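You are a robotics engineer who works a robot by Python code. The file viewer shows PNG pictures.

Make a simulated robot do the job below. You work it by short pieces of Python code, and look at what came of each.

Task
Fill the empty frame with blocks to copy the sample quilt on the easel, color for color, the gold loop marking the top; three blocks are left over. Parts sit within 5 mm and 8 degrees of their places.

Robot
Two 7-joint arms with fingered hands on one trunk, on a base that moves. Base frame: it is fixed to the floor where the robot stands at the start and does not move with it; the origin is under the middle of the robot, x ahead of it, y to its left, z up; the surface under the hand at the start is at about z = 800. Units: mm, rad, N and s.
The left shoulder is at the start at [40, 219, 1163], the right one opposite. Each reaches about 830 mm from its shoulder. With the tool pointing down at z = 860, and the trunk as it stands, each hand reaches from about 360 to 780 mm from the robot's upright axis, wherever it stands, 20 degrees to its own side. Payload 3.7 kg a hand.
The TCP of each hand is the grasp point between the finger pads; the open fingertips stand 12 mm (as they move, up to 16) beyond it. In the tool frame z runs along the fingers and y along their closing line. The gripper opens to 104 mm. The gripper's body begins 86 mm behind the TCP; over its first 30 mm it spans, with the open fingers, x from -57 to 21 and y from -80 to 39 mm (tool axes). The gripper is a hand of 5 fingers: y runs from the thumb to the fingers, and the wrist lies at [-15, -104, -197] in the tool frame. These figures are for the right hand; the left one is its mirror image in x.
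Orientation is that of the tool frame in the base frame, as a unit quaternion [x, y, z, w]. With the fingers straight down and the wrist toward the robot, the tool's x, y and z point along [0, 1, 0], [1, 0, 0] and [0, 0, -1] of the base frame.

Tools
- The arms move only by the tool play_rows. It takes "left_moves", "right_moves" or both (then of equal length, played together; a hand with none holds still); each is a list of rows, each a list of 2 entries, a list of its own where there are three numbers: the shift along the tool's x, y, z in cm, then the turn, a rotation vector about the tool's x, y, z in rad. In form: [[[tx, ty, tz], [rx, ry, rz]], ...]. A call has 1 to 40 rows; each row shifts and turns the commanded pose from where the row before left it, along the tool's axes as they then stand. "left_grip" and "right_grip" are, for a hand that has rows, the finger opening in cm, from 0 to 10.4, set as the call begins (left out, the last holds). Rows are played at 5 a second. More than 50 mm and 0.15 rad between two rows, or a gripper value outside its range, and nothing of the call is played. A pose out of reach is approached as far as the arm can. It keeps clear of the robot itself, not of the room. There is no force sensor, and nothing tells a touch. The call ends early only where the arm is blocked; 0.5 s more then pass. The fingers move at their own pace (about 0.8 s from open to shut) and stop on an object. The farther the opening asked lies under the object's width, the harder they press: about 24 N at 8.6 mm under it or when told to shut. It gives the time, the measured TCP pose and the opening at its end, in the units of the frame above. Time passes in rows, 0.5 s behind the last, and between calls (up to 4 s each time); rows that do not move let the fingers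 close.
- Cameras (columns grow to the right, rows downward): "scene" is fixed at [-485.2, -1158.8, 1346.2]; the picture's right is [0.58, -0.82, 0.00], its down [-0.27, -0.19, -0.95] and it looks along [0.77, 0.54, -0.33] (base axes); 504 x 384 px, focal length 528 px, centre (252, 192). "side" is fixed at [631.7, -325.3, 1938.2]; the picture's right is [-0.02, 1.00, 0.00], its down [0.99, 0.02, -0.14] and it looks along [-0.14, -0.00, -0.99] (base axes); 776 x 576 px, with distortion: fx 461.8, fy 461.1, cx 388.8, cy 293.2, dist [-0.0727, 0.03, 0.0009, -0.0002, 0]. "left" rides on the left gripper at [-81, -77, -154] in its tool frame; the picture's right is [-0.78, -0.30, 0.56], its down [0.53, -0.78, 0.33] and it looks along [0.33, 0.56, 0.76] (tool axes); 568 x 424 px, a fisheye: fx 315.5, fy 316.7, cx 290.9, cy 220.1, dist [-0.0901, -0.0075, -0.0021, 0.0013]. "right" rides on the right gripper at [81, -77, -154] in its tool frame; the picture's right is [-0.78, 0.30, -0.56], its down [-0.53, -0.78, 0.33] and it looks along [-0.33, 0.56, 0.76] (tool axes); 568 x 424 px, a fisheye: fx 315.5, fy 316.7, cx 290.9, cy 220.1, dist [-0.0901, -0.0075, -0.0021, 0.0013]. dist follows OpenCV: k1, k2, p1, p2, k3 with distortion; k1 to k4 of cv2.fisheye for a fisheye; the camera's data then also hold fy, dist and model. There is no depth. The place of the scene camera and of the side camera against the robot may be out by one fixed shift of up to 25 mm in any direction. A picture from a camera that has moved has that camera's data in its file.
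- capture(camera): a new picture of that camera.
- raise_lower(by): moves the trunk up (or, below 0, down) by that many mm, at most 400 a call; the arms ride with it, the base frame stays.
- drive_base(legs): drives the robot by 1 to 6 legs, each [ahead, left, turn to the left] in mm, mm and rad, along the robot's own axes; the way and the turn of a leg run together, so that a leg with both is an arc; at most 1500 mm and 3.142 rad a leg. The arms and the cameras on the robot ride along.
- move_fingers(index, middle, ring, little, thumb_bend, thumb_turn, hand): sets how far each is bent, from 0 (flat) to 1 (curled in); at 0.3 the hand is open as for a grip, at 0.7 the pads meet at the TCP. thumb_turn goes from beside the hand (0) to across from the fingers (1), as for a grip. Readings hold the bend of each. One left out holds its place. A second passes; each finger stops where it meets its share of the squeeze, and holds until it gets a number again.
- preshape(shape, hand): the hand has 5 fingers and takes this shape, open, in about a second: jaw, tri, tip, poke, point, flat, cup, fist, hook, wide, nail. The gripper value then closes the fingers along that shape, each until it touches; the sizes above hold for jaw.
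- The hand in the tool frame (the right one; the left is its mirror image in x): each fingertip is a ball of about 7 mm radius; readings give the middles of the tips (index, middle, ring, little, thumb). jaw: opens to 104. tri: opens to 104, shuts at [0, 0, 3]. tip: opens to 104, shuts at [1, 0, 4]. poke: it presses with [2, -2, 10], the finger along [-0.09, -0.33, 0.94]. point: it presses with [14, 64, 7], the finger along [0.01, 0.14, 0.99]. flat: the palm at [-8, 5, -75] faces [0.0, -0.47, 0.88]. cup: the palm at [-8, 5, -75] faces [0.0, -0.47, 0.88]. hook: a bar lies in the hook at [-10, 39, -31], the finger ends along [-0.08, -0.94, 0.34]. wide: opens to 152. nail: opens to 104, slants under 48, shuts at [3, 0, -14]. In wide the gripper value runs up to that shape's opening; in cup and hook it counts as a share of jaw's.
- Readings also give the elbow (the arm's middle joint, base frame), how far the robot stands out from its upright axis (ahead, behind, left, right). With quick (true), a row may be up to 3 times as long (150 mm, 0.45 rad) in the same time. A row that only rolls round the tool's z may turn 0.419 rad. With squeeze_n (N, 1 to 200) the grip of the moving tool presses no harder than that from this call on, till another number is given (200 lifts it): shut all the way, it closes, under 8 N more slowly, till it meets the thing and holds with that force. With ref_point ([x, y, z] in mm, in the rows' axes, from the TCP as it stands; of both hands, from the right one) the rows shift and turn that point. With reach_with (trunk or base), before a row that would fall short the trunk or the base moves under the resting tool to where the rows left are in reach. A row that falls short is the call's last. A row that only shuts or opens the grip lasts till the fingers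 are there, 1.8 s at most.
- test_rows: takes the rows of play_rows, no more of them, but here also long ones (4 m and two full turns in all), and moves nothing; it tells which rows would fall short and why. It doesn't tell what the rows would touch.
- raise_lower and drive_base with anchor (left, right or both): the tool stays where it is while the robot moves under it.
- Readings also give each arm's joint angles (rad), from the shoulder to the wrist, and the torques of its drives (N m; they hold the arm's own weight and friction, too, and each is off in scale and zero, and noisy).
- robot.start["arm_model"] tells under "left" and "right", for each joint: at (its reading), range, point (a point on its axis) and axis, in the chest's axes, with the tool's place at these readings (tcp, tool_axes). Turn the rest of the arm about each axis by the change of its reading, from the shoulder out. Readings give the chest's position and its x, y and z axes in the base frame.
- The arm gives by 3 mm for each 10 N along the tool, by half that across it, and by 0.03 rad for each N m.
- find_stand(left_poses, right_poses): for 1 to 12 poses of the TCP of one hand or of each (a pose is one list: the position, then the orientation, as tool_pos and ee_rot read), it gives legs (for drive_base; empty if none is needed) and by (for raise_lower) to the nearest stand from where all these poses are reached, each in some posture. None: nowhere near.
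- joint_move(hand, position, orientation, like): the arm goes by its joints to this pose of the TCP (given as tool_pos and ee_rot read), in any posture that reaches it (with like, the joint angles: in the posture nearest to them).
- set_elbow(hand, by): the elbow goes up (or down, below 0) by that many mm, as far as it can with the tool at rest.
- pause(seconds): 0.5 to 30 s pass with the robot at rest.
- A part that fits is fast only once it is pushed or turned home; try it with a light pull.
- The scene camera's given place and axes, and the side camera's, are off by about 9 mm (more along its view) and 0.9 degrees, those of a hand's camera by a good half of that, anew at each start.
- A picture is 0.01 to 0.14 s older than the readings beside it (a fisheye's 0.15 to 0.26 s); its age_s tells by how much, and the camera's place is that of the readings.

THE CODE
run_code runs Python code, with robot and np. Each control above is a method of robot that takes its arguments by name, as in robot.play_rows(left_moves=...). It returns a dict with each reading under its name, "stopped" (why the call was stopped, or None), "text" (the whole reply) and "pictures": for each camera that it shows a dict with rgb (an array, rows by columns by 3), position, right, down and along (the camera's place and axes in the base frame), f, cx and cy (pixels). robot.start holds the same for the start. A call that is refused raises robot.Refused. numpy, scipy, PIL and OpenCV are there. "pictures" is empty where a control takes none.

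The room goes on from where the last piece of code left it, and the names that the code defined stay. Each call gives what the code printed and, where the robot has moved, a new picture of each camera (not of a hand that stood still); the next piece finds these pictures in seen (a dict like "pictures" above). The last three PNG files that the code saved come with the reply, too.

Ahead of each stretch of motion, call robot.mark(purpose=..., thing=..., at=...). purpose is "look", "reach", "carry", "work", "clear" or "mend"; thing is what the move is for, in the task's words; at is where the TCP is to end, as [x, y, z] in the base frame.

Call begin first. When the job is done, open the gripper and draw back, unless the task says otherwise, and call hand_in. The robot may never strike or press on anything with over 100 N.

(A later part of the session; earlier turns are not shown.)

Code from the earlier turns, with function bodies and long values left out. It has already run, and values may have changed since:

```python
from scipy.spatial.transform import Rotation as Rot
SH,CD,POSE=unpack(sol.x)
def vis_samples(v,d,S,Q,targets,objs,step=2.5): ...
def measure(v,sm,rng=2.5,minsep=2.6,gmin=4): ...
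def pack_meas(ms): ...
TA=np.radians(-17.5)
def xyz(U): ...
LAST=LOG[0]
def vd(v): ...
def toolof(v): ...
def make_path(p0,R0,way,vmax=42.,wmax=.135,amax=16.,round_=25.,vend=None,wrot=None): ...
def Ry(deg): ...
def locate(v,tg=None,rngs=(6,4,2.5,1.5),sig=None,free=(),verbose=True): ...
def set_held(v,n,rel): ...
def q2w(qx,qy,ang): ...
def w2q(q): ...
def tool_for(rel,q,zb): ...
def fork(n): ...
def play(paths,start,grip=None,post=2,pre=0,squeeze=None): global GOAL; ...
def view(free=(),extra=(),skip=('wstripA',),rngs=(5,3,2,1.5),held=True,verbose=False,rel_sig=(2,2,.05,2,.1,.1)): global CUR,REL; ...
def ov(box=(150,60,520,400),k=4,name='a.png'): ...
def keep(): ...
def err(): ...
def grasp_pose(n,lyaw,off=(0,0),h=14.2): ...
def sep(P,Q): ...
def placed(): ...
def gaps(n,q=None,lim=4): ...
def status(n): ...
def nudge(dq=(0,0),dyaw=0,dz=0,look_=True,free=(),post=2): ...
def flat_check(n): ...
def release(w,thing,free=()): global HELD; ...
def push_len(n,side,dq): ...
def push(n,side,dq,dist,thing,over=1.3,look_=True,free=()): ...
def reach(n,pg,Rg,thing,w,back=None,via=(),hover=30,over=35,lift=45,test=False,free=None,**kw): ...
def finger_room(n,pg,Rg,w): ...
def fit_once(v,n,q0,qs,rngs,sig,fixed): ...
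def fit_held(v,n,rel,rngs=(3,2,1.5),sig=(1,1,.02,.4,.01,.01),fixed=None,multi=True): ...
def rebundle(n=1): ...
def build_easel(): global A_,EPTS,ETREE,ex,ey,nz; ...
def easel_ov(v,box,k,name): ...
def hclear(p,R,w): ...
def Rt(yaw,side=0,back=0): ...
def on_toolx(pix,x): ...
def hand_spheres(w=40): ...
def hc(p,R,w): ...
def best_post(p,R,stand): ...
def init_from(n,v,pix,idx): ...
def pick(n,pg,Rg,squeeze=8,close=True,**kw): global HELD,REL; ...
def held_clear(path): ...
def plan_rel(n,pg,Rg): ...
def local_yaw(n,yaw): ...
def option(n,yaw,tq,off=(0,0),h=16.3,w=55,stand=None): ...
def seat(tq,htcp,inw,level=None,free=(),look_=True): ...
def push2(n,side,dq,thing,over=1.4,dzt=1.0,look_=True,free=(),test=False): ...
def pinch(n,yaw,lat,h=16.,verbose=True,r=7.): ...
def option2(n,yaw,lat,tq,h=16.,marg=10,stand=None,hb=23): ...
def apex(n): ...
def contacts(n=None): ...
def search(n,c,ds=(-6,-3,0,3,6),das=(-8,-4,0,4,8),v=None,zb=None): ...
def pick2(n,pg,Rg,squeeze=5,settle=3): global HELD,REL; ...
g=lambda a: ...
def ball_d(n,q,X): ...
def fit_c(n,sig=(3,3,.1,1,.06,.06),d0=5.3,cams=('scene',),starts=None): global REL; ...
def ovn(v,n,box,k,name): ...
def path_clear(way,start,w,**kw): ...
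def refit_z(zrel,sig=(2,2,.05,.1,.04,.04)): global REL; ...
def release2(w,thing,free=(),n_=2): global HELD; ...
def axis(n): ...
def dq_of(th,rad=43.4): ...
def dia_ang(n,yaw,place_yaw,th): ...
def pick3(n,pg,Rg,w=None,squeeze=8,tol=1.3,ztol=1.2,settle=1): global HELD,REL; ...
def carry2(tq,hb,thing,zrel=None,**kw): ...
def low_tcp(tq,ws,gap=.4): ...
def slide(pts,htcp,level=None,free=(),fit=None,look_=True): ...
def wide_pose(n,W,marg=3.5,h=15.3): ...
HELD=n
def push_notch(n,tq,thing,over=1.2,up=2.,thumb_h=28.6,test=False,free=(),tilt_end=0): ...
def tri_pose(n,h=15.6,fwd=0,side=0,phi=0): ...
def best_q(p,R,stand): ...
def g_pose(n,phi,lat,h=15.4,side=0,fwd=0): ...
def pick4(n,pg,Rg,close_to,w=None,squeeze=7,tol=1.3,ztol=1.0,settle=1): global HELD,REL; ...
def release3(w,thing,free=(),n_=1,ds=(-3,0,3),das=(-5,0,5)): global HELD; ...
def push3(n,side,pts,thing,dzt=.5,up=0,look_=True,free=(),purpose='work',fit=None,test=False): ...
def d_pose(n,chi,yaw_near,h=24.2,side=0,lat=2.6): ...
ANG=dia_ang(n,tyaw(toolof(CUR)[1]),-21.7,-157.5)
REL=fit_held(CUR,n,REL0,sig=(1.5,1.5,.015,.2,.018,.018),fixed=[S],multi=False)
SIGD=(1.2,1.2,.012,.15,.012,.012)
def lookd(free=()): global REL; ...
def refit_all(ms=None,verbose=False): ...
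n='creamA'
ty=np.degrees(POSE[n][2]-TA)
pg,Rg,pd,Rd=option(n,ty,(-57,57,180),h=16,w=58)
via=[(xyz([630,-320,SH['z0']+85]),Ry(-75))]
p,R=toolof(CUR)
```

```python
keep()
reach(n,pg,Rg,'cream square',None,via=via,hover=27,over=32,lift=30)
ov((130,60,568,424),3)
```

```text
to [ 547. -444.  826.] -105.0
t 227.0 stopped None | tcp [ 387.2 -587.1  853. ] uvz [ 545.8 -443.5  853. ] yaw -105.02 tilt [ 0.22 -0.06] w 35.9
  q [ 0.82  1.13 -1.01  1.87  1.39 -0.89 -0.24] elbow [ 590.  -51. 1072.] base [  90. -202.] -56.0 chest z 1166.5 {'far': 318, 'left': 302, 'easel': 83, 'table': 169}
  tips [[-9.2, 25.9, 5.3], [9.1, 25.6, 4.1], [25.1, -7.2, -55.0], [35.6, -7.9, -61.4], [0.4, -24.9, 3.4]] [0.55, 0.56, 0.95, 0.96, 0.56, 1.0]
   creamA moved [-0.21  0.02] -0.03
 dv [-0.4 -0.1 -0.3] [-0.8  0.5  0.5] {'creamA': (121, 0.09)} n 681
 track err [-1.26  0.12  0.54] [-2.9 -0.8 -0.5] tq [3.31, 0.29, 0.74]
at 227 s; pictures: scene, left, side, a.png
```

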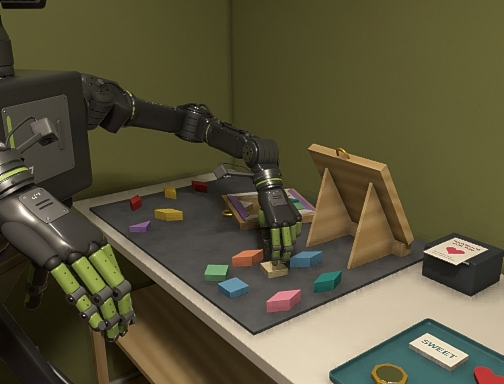

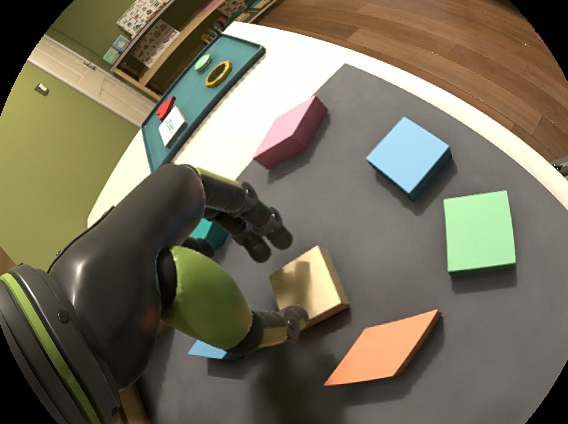

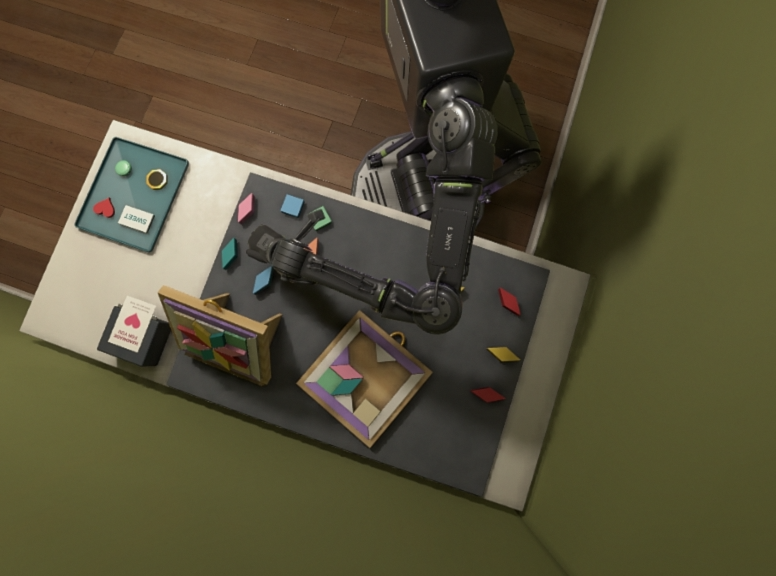

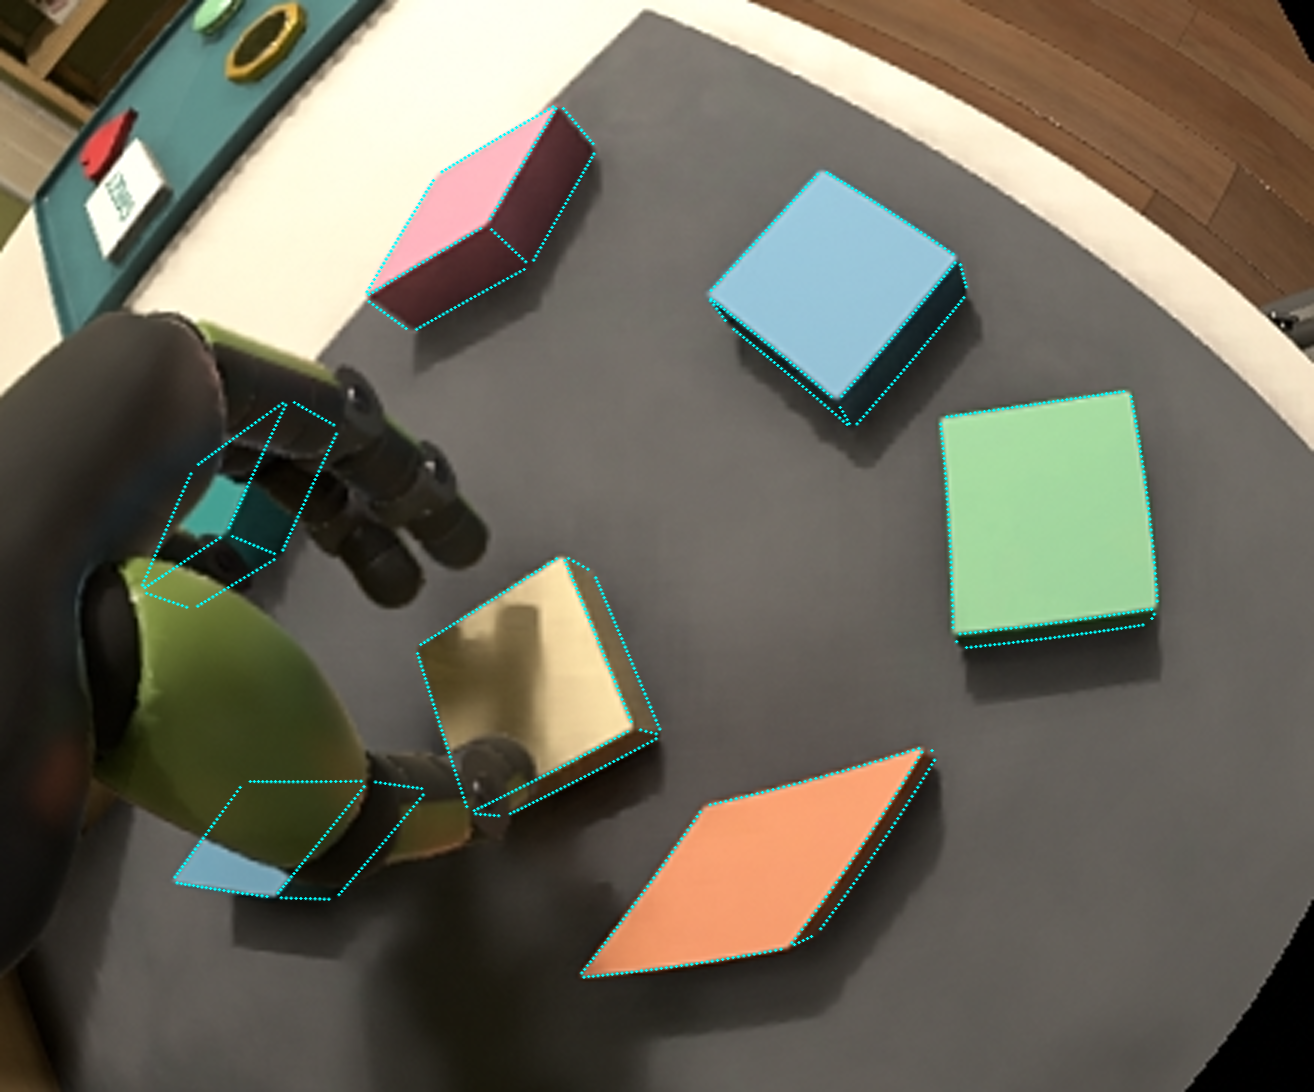

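```python
keep()
pg,Rg=grasp_pose(n,0,(0,0),16.1); Rg=Rg@Rot.from_rotvec([np.radians(-2),0,0]).as_matrix(); print(finger_room(n,pg,Rg,56))
pick4(n,pg,Rg,0,w=5.6,squeeze=8,tol=3,ztol=.9)
ov((200,170,400,380),4)
via=[(xyz([615,-320,SH['z0']+75]),Ry(-108))]
carry2(q2w(-55,55.5,180),38,'cream square',via=via,lift=45,over=15,test=True)
```

```text
{}
   creamA moved [-0.01 -0.04] -0.08
 dv [-0.1 -0.6  0.1] [-0.3 -2.  -2.5] {'creamA': (124, 0.11)} n 728
 track err [ 0.56  0.56 -0.81] [ 5.8  5.6 -1.6] tq [3.09, 0.19, 0.62]
 off in tool axes [ 0.17 -0.8   0.78]
 dv [-0.2 -0.8  0. ] [-0.8 -0.9 -2.2] {} n 596
 search 0.71 [0.7, 0.7, 0.7, 0.7, 0.71]
   creamA moved [-0.01 -0.02] -0.03
 dv [-0.2 -0.8  0. ] [-0.8 -0.8 -2.3] {'creamA': (95, 0.09)} n 691
 track err [ 0.72  0.33 -0.2 ] [ 4.4  4.8 -1.1] tq [2.41, 0.23, 0.76]
 width 40.5 tips [[-8.8, 28.2, 4.6], [9.0, 27.8, 3.7], [0.0, -28.7, 2.4]] [0.54, 0.54, 0.96, 0.97, 0.54, 1.0] rel [-0.13 -2.31 15.83]
   ['idx e3 d7.6 ends 14/31 below top 3.1', 'mid e3 d7.1 ends 32/13 below top 2.3', 'th e1 d4.3 ends 22/23 below top 2.9']
 to [ 699. -181.  864.] -111.4 clear (67, 163, 11)
15 rows every row is in reach (np.True_, 0.32, {'far': 162, 'left': 173, 'easel': 66, 'table': 151}, array([ 0.62,  1.72, -1.14,  1.49,  2.54, -0.97, -1.64]))
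at 230 s; pictures: scene, left, side, a.png
```

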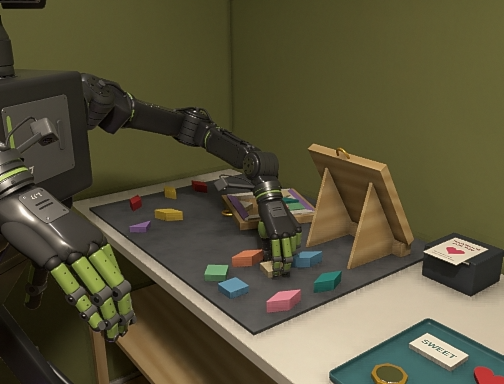

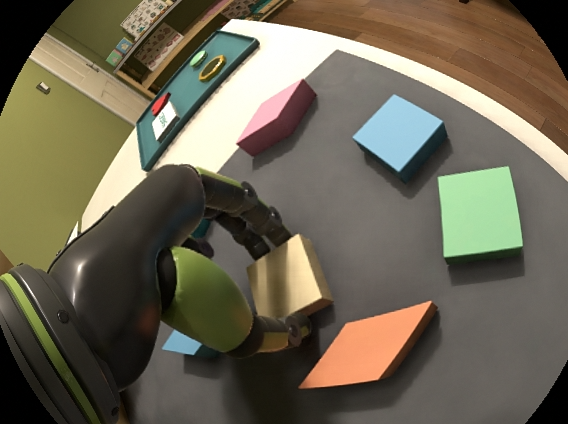

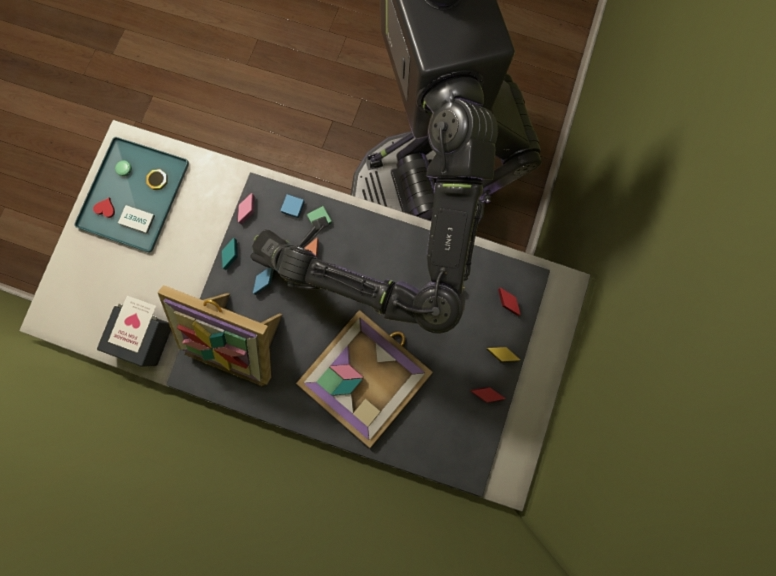

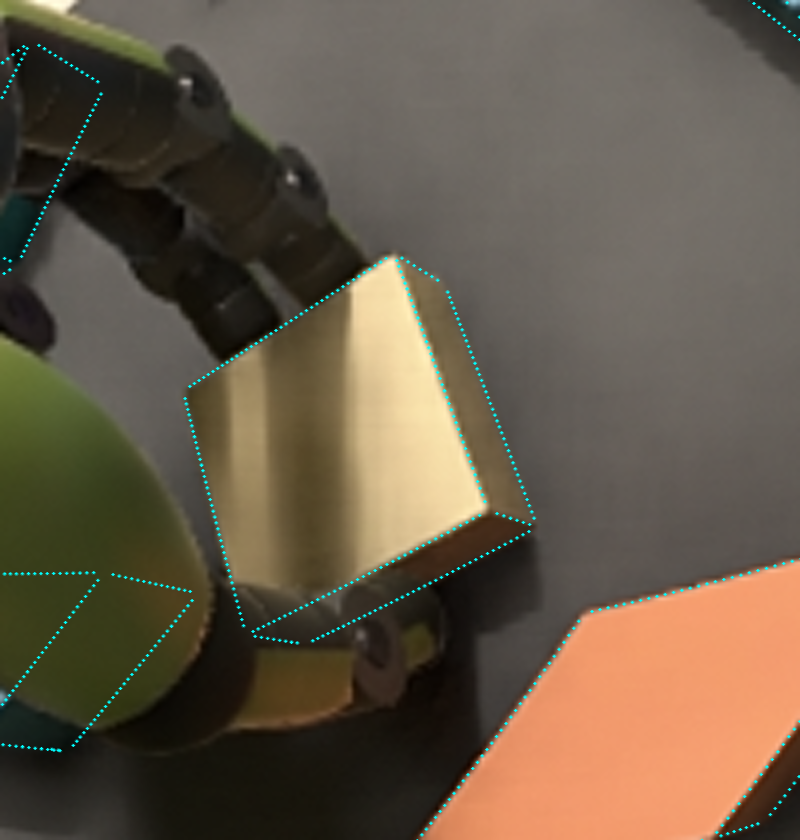

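```python
REL=(REL[0],np.array([-.13,-.7,15.83])); set_held(CUR,n,REL)
print(gaps(n,q2w(-50,50.2,193)),gaps(n,q2w(-56.5,56.6,180)))
via=[(xyz([615,-320,SH['z0']+75]),Ry(-102))]
carry2(q2w(-50,50.2,193),38,'cream square',via=via,lift=45,over=15)
ov((160,100,500,424),4)
```

```text
{'ptriA': 1.78, 'pstripB': 2.49, 'wstripB': 2.54, 'wtriB': 1.64} {'ptriA': 1.11, 'pstripB': 0.37, 'wstripB': 0.52, 'wtriB': 1.33}
 to [ 706. -176.  864.] -98.4 clear (66, 179, 12)
t 233.8 stopped None | tcp [ 619.8 -380.2  862.5] uvz [ 705.4 -176.2  862.5] yaw -98.51 tilt [-0.03  1.89] w 39.1
  q [ 0.75  1.78 -1.3   1.57  2.56 -0.8  -1.49] elbow [ 536.   89. 1202.] base [  90. -202.] -56.0 chest z 1163.7 {'far': 180, 'left': 160, 'easel': 140, 'table': 209}
  tips [[-8.1, 27.7, 3.8], [9.0, 27.2, 4.0], [25.1, -5.4, -65.0], [37.0, -4.9, -70.5], [0.0, -28.7, 2.4]] [0.55, 0.55, 1.0, 1.0, 0.54, 1.0]
 dv [ 0.2  0.6 -1.1] [0.6 0.  0.5] {'pstripB': (76, 0.3), 'wtriA': (49, 0.22)} n 616
 held moved xyz [0.37 0.31 0.02] yaw,tilt deg [ 0.63  0.32 -0.78] score [0.77, 0.77, 0.77, 0.77, 0.77, 0.77, 0.77] n 94 med 0.08 [] sd z,yaw 0.23 0.16
 track err [ 0.14  0.56 -0.55] [-2.6 -4.1 -0.6] tq [0.19, 0.6, 0.05]
  creamA quilt [ -48.99   50.28 -166.41] bottom 37.47 tilt [0.84 0.6 ] {'ptriA': 2.62, 'pstripB': 2.24, 'wstripB': 3.38, 'wtriB': 0.94}
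   ['idx e3 d5.8 ends 14/31 below top 2.4', 'mid e3 d5.4 ends 31/14 below top 2.7', 'th e1 d5.5 ends 22/23 below top 3.0']
at 234 s; pictures: scene, left, side, a.png
```

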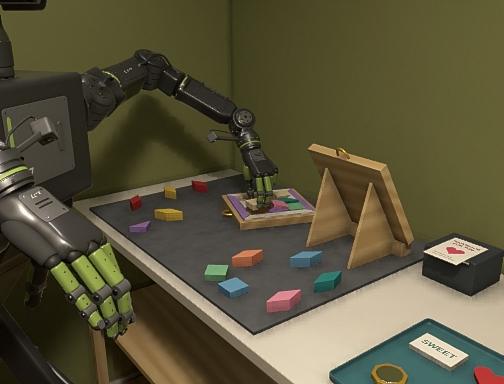

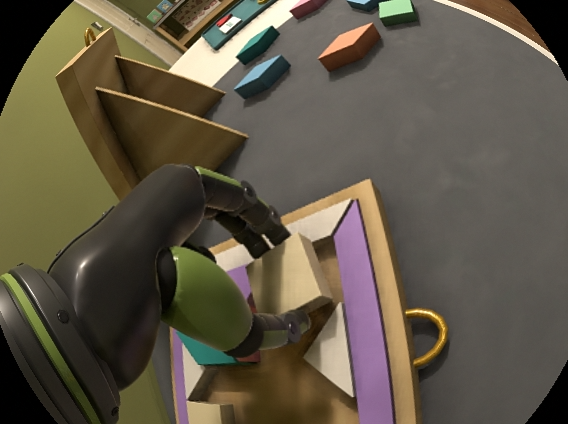

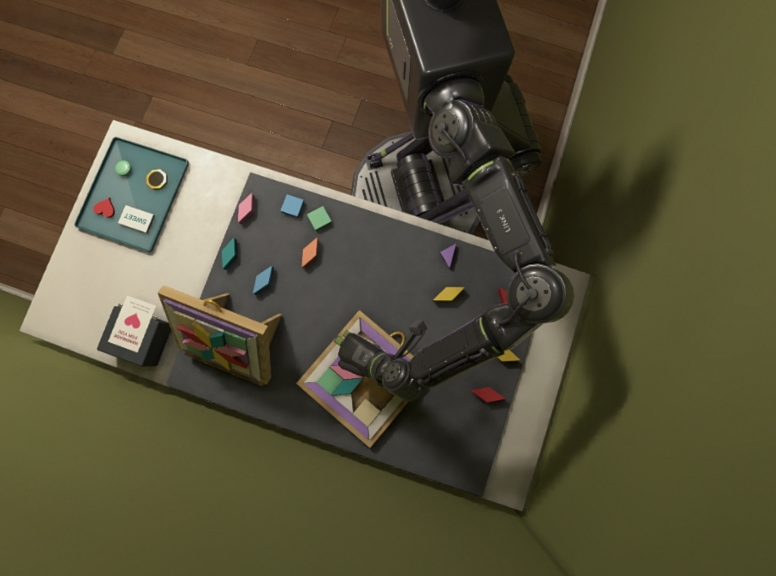

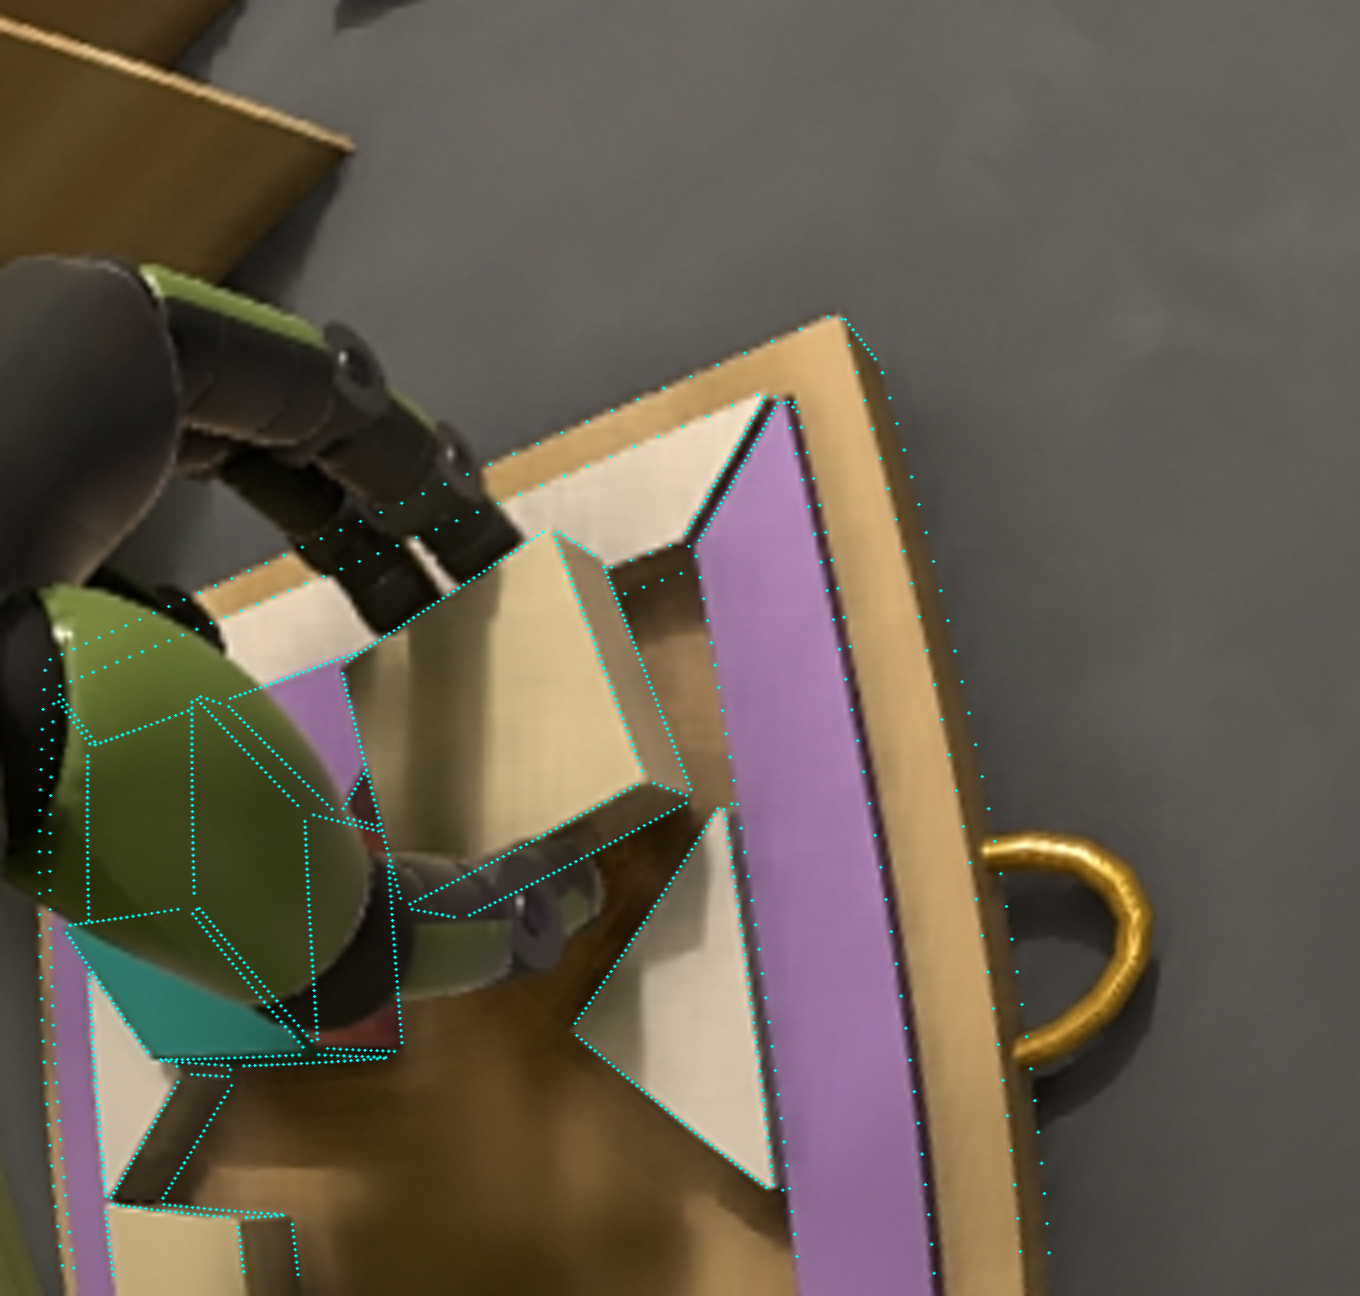

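```python
import inspect
print(SIGD, SH)
ov()
```

```text
(1.2, 1.2, 0.012, 0.15, 0.012, 0.012) {'z0': np.float64(809.7034398484184), 'sd': np.float64(44.83251485298507), 'hd': np.float64(23.491775644609113), 'ss': np.float64(45.08521849889366), 'hs': np.float64(15.397154744410523), 'st': np.float64(44.72623486760846), 'ht': np.float64(15.467108393594843), 'L': np.float64(199.26134910789273), 'w': np.float64(21.226779389053537), 'hb': np.float64(11.51901945409798), 'Fo': np.float64(226.8853247047928), 'Fi': np.float64(202.34750334997918), 'hf': np.float64(21.63840804127244), 'ff': np.float64(15.174251196462814)}
at 234 s; pictures: a.png
```

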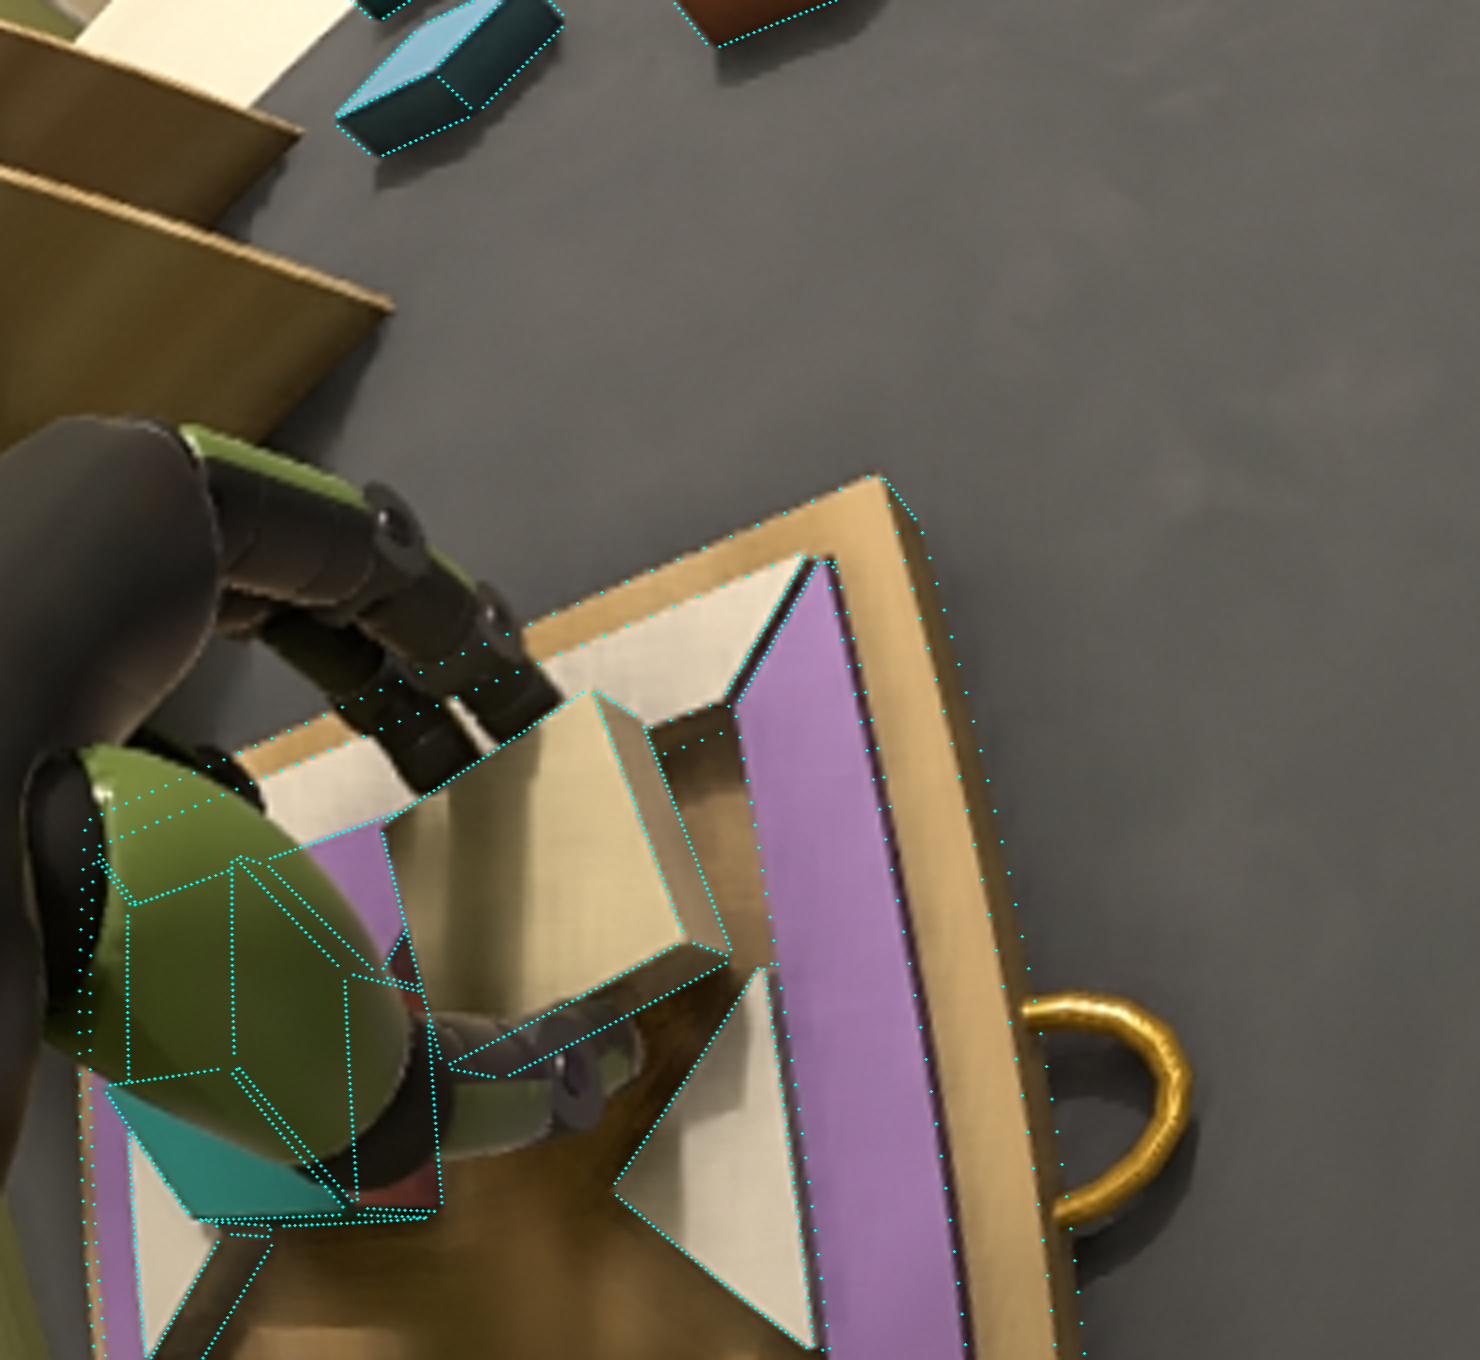

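```python
keep()
for m in ['ptriA','wtriB','pinkB','tealB','wstripB','pstripB']: status(m)
for q in [(-50,50.2,193),(-52,52,188),(-54,54,184),(-55.5,55.6,180),(-56.2,56.3,180),(-56,56,180)]:
    print(q,gaps('creamA',q2w(*q)))
    pd,Rd=tool_for(REL,q2w(*q),SH['z0']); 
    for ht in (42,40):
        pd[2]=SH['z0']+ht; print('   ',ht,finger_room('creamA',pd,Rd,LAST['left_width']))
print(LAST['left_width'])
low_tcp((-56.2,56.3,180),(LAST['left_width'],51))
```

```text
ptriA quilt [-68.66   1.4  -89.79] bottom 15.17 tilt None {'wstripB': 0.32, 'pinkB': 0.98}
  wtriB quilt [  -0.99   68.56 -179.95] bottom 15.17 tilt None {'pstripB': 0.65}
  pinkB quilt [ -40.53  -15.76 -157.78] bottom 15.17 tilt None {'greenA': 2.36, 'ptriA': 0.98, 'wstripB': 0.88, 'tealB': 2.14}
  tealB quilt [ -17.38  -40.51 -113.1 ] bottom 15.17 tilt None {'pstripA': 1.22, 'greenA': 0.62, 'wtriA': 1.93, 'pinkB': 2.14}
  wstripB quilt [-90.31  -1.12 -90.1 ] bottom 15.17 tilt None {'pstripA': 1.53, 'greenA': -0.02, 'ptriA': 0.32, 'pstripB': 2.95, 'pinkB': 0.88, 'wL': 0.07, 'wT': 2.65, 'wB': 0.44}
  pstripB quilt [   0.98   90.5  -179.73] bottom 15.17 tilt None {'wstripA': 1.44, 'wstripB': 2.95, 'wtriB': 0.65, 'wR': 0.62, 'wL': 2.47, 'wT': -0.41}
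(-50, 50.2, 193) {'ptriA': 1.78, 'pstripB': 2.49, 'wstripB': 2.54, 'wtriB': 1.64}
    42 {'idx/wstripB': 5.2, 'mid/ptriA': 2.4, 'mid/wstripB': 5.9, 'thumb/wtriB': 5.5, 'idxN/wstripB': 4.8, 'midN/ptriA': 0.8, 'midN/wstripB': 4.6, 'thN/wtriB': 2.8}
    40 {'idx/wstripB': 3.2, 'mid/ptriA': 0.7, 'mid/wstripB': 4.1, 'thumb/wtriB': 4.5, 'idxN/wstripB': 2.8, 'midN/ptriA': -1.1, 'midN/wstripB': 2.6, 'thN/wtriB': 1.9}
(-52, 52, 188) {'ptriA': 1.16, 'pstripB': 2.27, 'wstripB': 2.11, 'wtriB': 1.27}
    42 {'idx/wstripB': 5.1, 'mid/ptriA': 3.3, 'mid/wstripB': 5.0, 'idxN/wstripB': 4.8, 'midN/ptriA': 3.5, 'midN/wstripB': 4.6, 'thN/wtriB': 4.2}
    40 {'idx/wstripB': 3.1, 'mid/ptriA': 1.8, 'mid/wstripB': 3.0, 'thumb/wtriB': 5.8, 'idxN/wstripB': 2.8, 'midN/ptriA': 2.2, 'midN/wstripB': 2.6, 'thN/wtriB': 3.5}
(-54, 54, 184) {'ptriA': 0.94, 'pstripB': 1.66, 'wstripB': 1.51, 'wtriB': 1.04}
    42 {'idx/wstripB': 5.1, 'mid/ptriA': 5.9, 'mid/wstripB': 4.9, 'idxN/wstripB': 4.8, 'midN/wstripB': 4.6, 'thN/wtriB': 5.4}
    40 {'idx/wstripB': 3.1, 'mid/ptriA': 4.7, 'mid/wstripB': 2.9, 'idxN/wstripB': 2.8, 'midN/wstripB': 2.6, 'thN/wtriB': 4.8}
(-55.5, 55.6, 180) {'ptriA': 0.95, 'pstripB': 1.37, 'wstripB': 1.52, 'wtriB': 0.89}
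    42 {'idx/wstripB': 5.1, 'mid/wstripB': 4.9, 'idxN/wstripB': 4.8, 'midN/wstripB': 4.6}
    40 {'idx/wstripB': 3.1, 'mid/wstripB': 2.9, 'idxN/wstripB': 2.8, 'midN/wstripB': 2.6}
(-56.2, 56.3, 180) {'ptriA': 0.96, 'pstripB': 0.67, 'wstripB': 0.82, 'wtriB': 1.05}
    42 {'idx/wstripB': 5.1, 'mid/wstripB': 4.9, 'idxN/wstripB': 4.8, 'midN/wstripB': 4.6}
    40 {'idx/wstripB': 3.1, 'mid/wstripB': 2.9, 'idxN/wstripB': 2.8, 'midN/wstripB': 2.6}
(-56, 56, 180) {'ptriA': 0.88, 'pstripB': 0.97, 'wstripB': 1.02, 'wtriB': 0.98}
    42 {'idx/wstripB': 5.1, 'mid/wstripB': 4.9, 'idxN/wstripB': 4.8, 'midN/wstripB': 4.6}
    40 {'idx/wstripB': 3.1, 'mid/wstripB': 2.9, 'idxN/wstripB': 2.8, 'midN/wstripB': 2.6}
39.1
  lowest tcp 37.8 drop 6.8 {'midN/wstripB39.1': 0.3}
at 234 s; pictures: none, as the robot has not moved
```

```python
robot.mark(purpose='carry',thing='cream square',at=[*tool_for(REL,q2w(-56,56,180),SH['z0']+22)[0].round()])
slide([(-50,50.2,193)],43,level=49); ov((250,200,400,360),7)
```

```text
dv [ 0.7  0.7 -0.5] [-0.5 -1.7  1. ] {'pstripA': (2, 0.29), 'pstripB': (76, 0.24)} n 590
 held moved xyz [-0.36  0.14  0.  ] yaw,tilt deg [ 0.96 -0.3  -0.05] score [0.71, 0.71, 0.71, 0.71, 0.71, 0.71, 0.71] n 90 med 0.1 [] sd z,yaw 0.19 0.16
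 track err [ 0.21 -0.39  0.63] [2.2 1.  1.9] tq [0.37, 0.7, -0.03]
  creamA quilt [ -50.27   50.19 -165.93] bottom 27.8 tilt [ 0.07 -0.16] {'ptriA': 1.72, 'pstripB': 2.19, 'wstripB': 1.96, 'wtriB': 1.98}
  tcp height 43.6
at 236 s; pictures: scene, left, side, a.png
```

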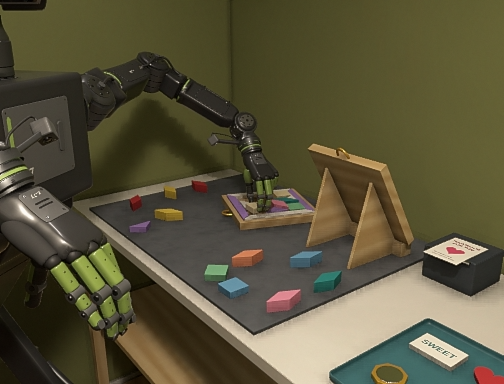

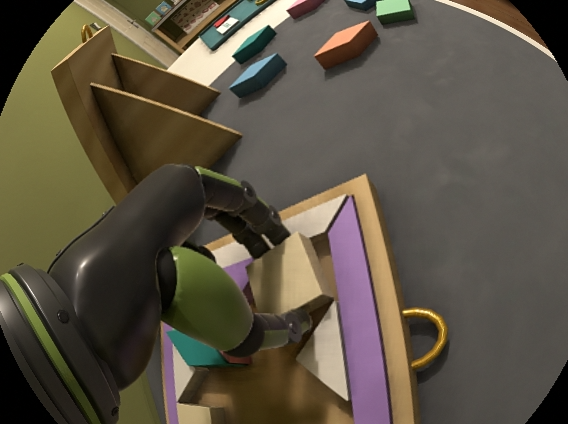

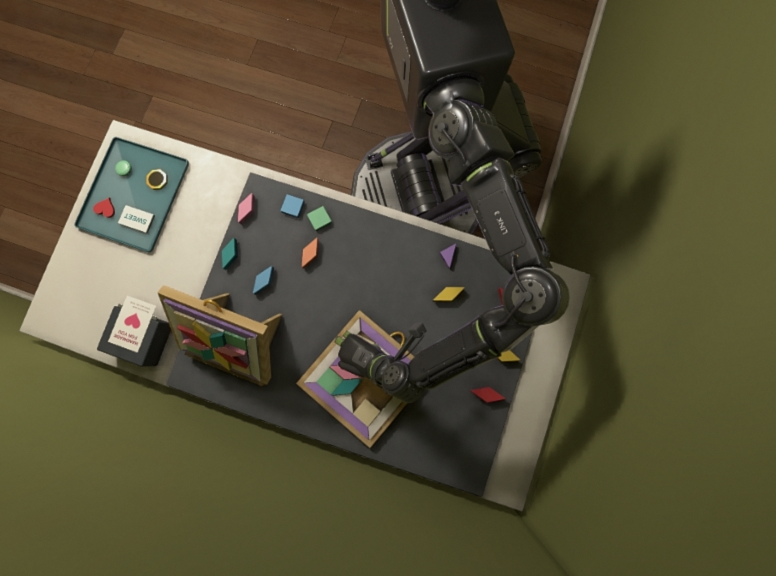

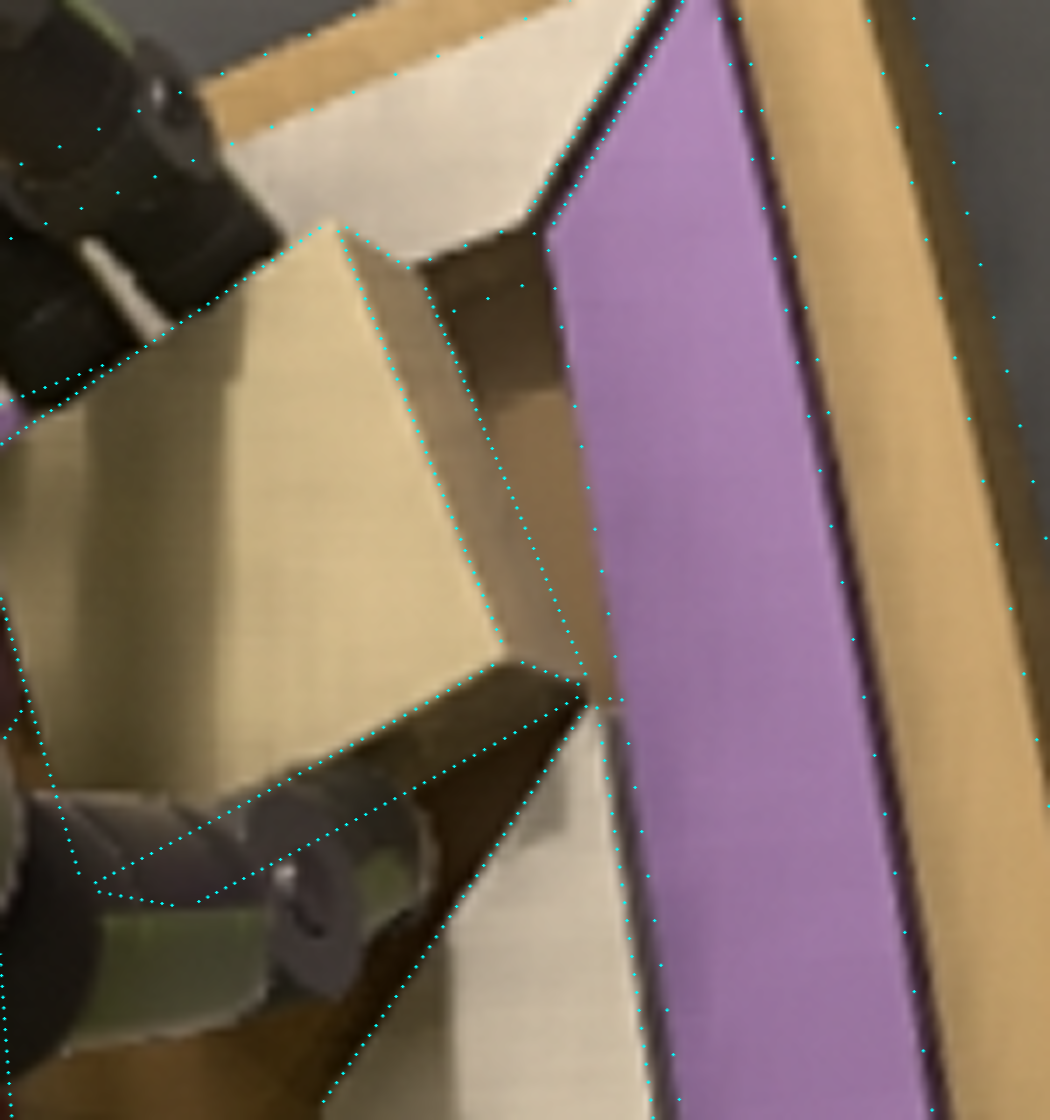

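```python
keep()
p,R=toolof(CUR); way=[]
for q,h in [((-51.5,51.5,190),41.6),((-53.8,53.8,184.5),41),((-55.8,55.9,180.2),39.6)]:
    pd,Rd=tool_for(REL,q2w(*q),SH['z0']); pd[2]=SH['z0']+h; way.append((pd,Rd)); print(gaps('creamA',q2w(*q)),finger_room('creamA',pd,Rd,39))
path=make_path(p,R,way,amax=4,vmax=12,wmax=.05,round_=3,vend=2.5); print(len(path))
play(path,(p,R),post=2)
view(rngs=(4,3,2,1.5),rel_sig=(1.5,1.5,.05,.2,.06,.06)); err(); status(HELD); print('  tcp height',round(toolof(CUR)[0][2]-SH['z0'],1)); ov((250,200,400,360),7)
```

```text
{'ptriA': 1.32, 'pstripB': 2.11, 'wstripB': 1.96, 'wtriB': 1.45} {'idx/wstripB': 4.7, 'mid/ptriA': 2.2, 'mid/wstripB': 4.6, 'idxN/wstripB': 4.3, 'midN/ptriA': 1.9, 'midN/wstripB': 4.0, 'thN/wtriB': 4.1}
{'ptriA': 0.96, 'pstripB': 1.68, 'wstripB': 1.53, 'wtriB': 1.06} {'idx/wstripB': 4.1, 'mid/ptriA': 4.9, 'mid/wstripB': 3.7, 'idxN/wstripB': 3.7, 'midN/wstripB': 3.4, 'thN/wtriB': 5.6}
{'ptriA': 0.95, 'pstripB': 1.15, 'wstripB': 1.14, 'wtriB': 0.9} {'idx/wstripB': 2.7, 'mid/wstripB': 2.3, 'idxN/wstripB': 2.3, 'midN/wstripB': 2.0}
9
 dv [ 0.   0.2 -0.6] [-1.1 -1.   1.3] {'pstripA': (14, 0.27), 'ptriA': (6, 0.21), 'pstripB': (69, 0.36)} n 642
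 held moved xyz [ 0.07  0.1  -0.01] yaw,tilt deg [-0.67  0.37  0.14] score [0.83, 0.83, 0.83, 0.83, 0.83, 0.83, 0.83] n 63 med 0.1 [] sd z,yaw 0.19 0.18
 track err [-0.22 -0.09 -0.39] [-4.2  4.  -0.2] tq [-0.15, 0.76, -0.1]
  creamA quilt [-55.98  56.03 179.52] bottom 23.37 tilt [-0.37 -0.13] {'ptriA': 0.92, 'pstripB': 0.76, 'wstripB': 0.93, 'wtriB': 0.93}
  tcp height 39.2
at 238 s; pictures: scene, left, side, a.png
```

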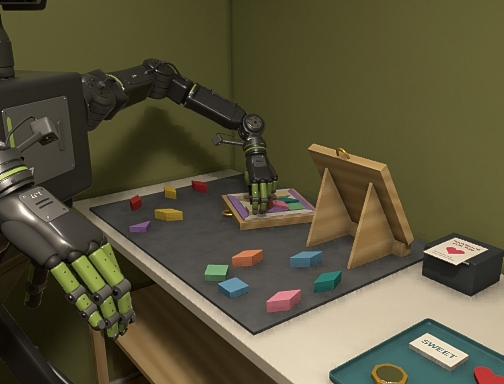

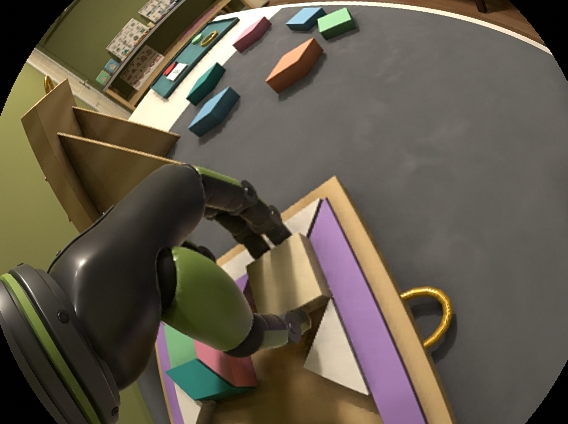

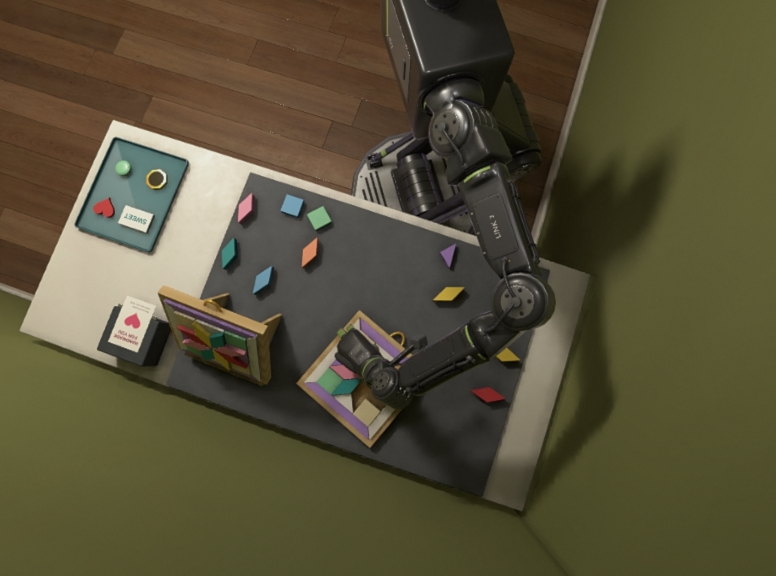

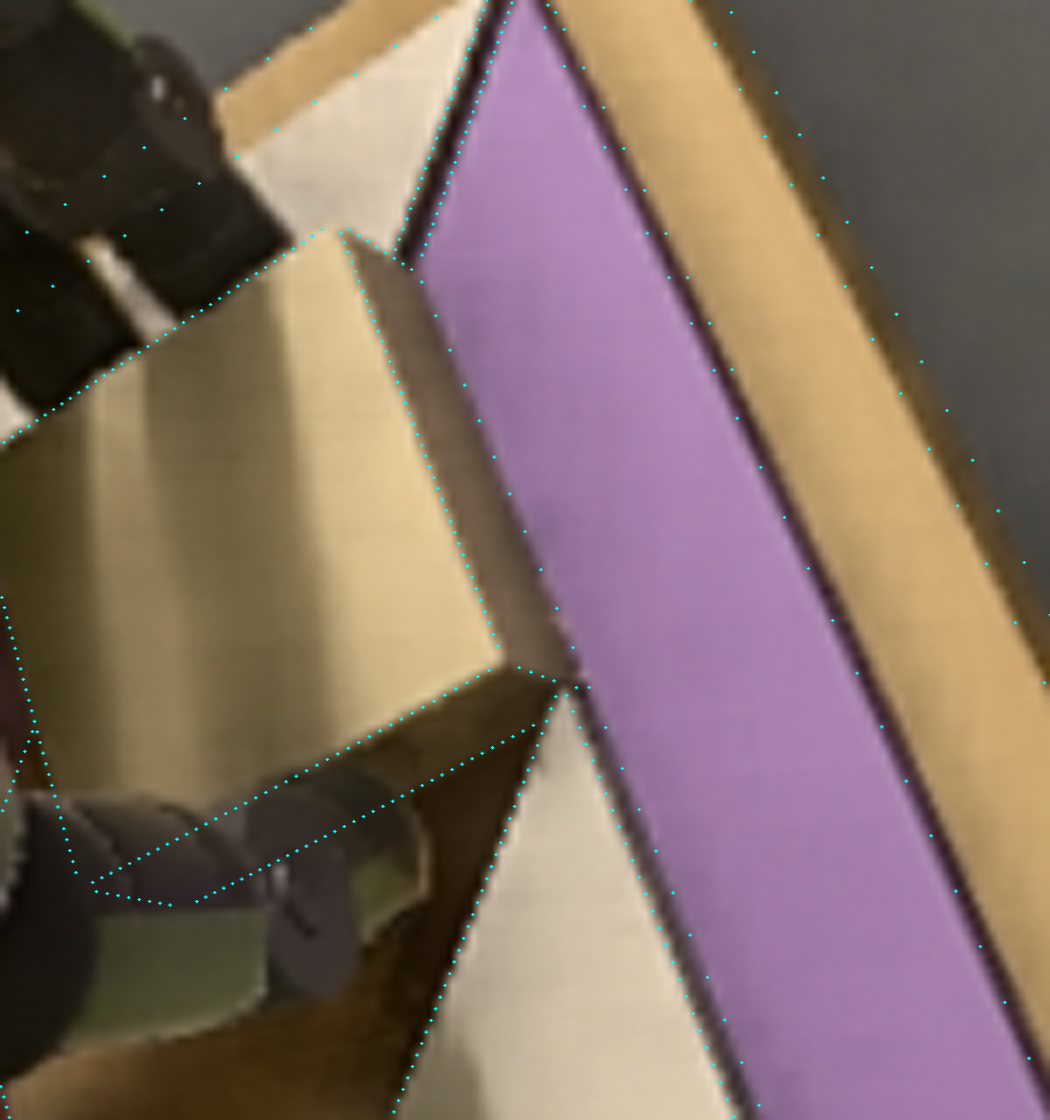

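```python
keep(); print(finger_room('creamA',*toolof(CUR),51))
release3(5.1,'cream square',free=('wtriB',)); status('wtriB'); ov((250,200,400,360),7)
```

```text
{'idx/wstripB': 2.7, 'mid/wstripB': 2.4, 'thumb/wtriB': 4.4, 'idxN/wstripB': 2.4, 'midN/wstripB': 2.1, 'thN/wtriB': 2.5}
 dv [ 0.2  0.1 -0.6] [-1.  -1.1  1.7] {'pstripA': (14, 0.28), 'ptriA': (13, 0.44), 'pstripB': (69, 0.33)} n 641
 search 0.83 [0.82, 0.82, 0.83, 0.83, 0.83]
   creamA moved [-0.05  0.12] 0.06
   wtriB moved [-0.17  0.26] 0.06
 dv [ 0.6  0.1 -0.5] [-0.7  0.7  1.8] {'pstripA': (14, 0.25), 'creamA': (83, 0.14), 'ptriA': (13, 0.32), 'wtriB': (99, 0.09)} n 725
  creamA quilt [ -56.07   55.68 -179.33] bottom 15.17 tilt None {'ptriA': 0.6, 'pstripB': 1.24, 'wstripB': 0.69, 'wtriB': 1.52}
  wtriB quilt [  -0.89   68.85 -179.9 ] bottom 15.17 tilt None {'creamA': 1.52, 'pstripB': 0.39}
at 239 s; pictures: scene, left, side, a.png
```

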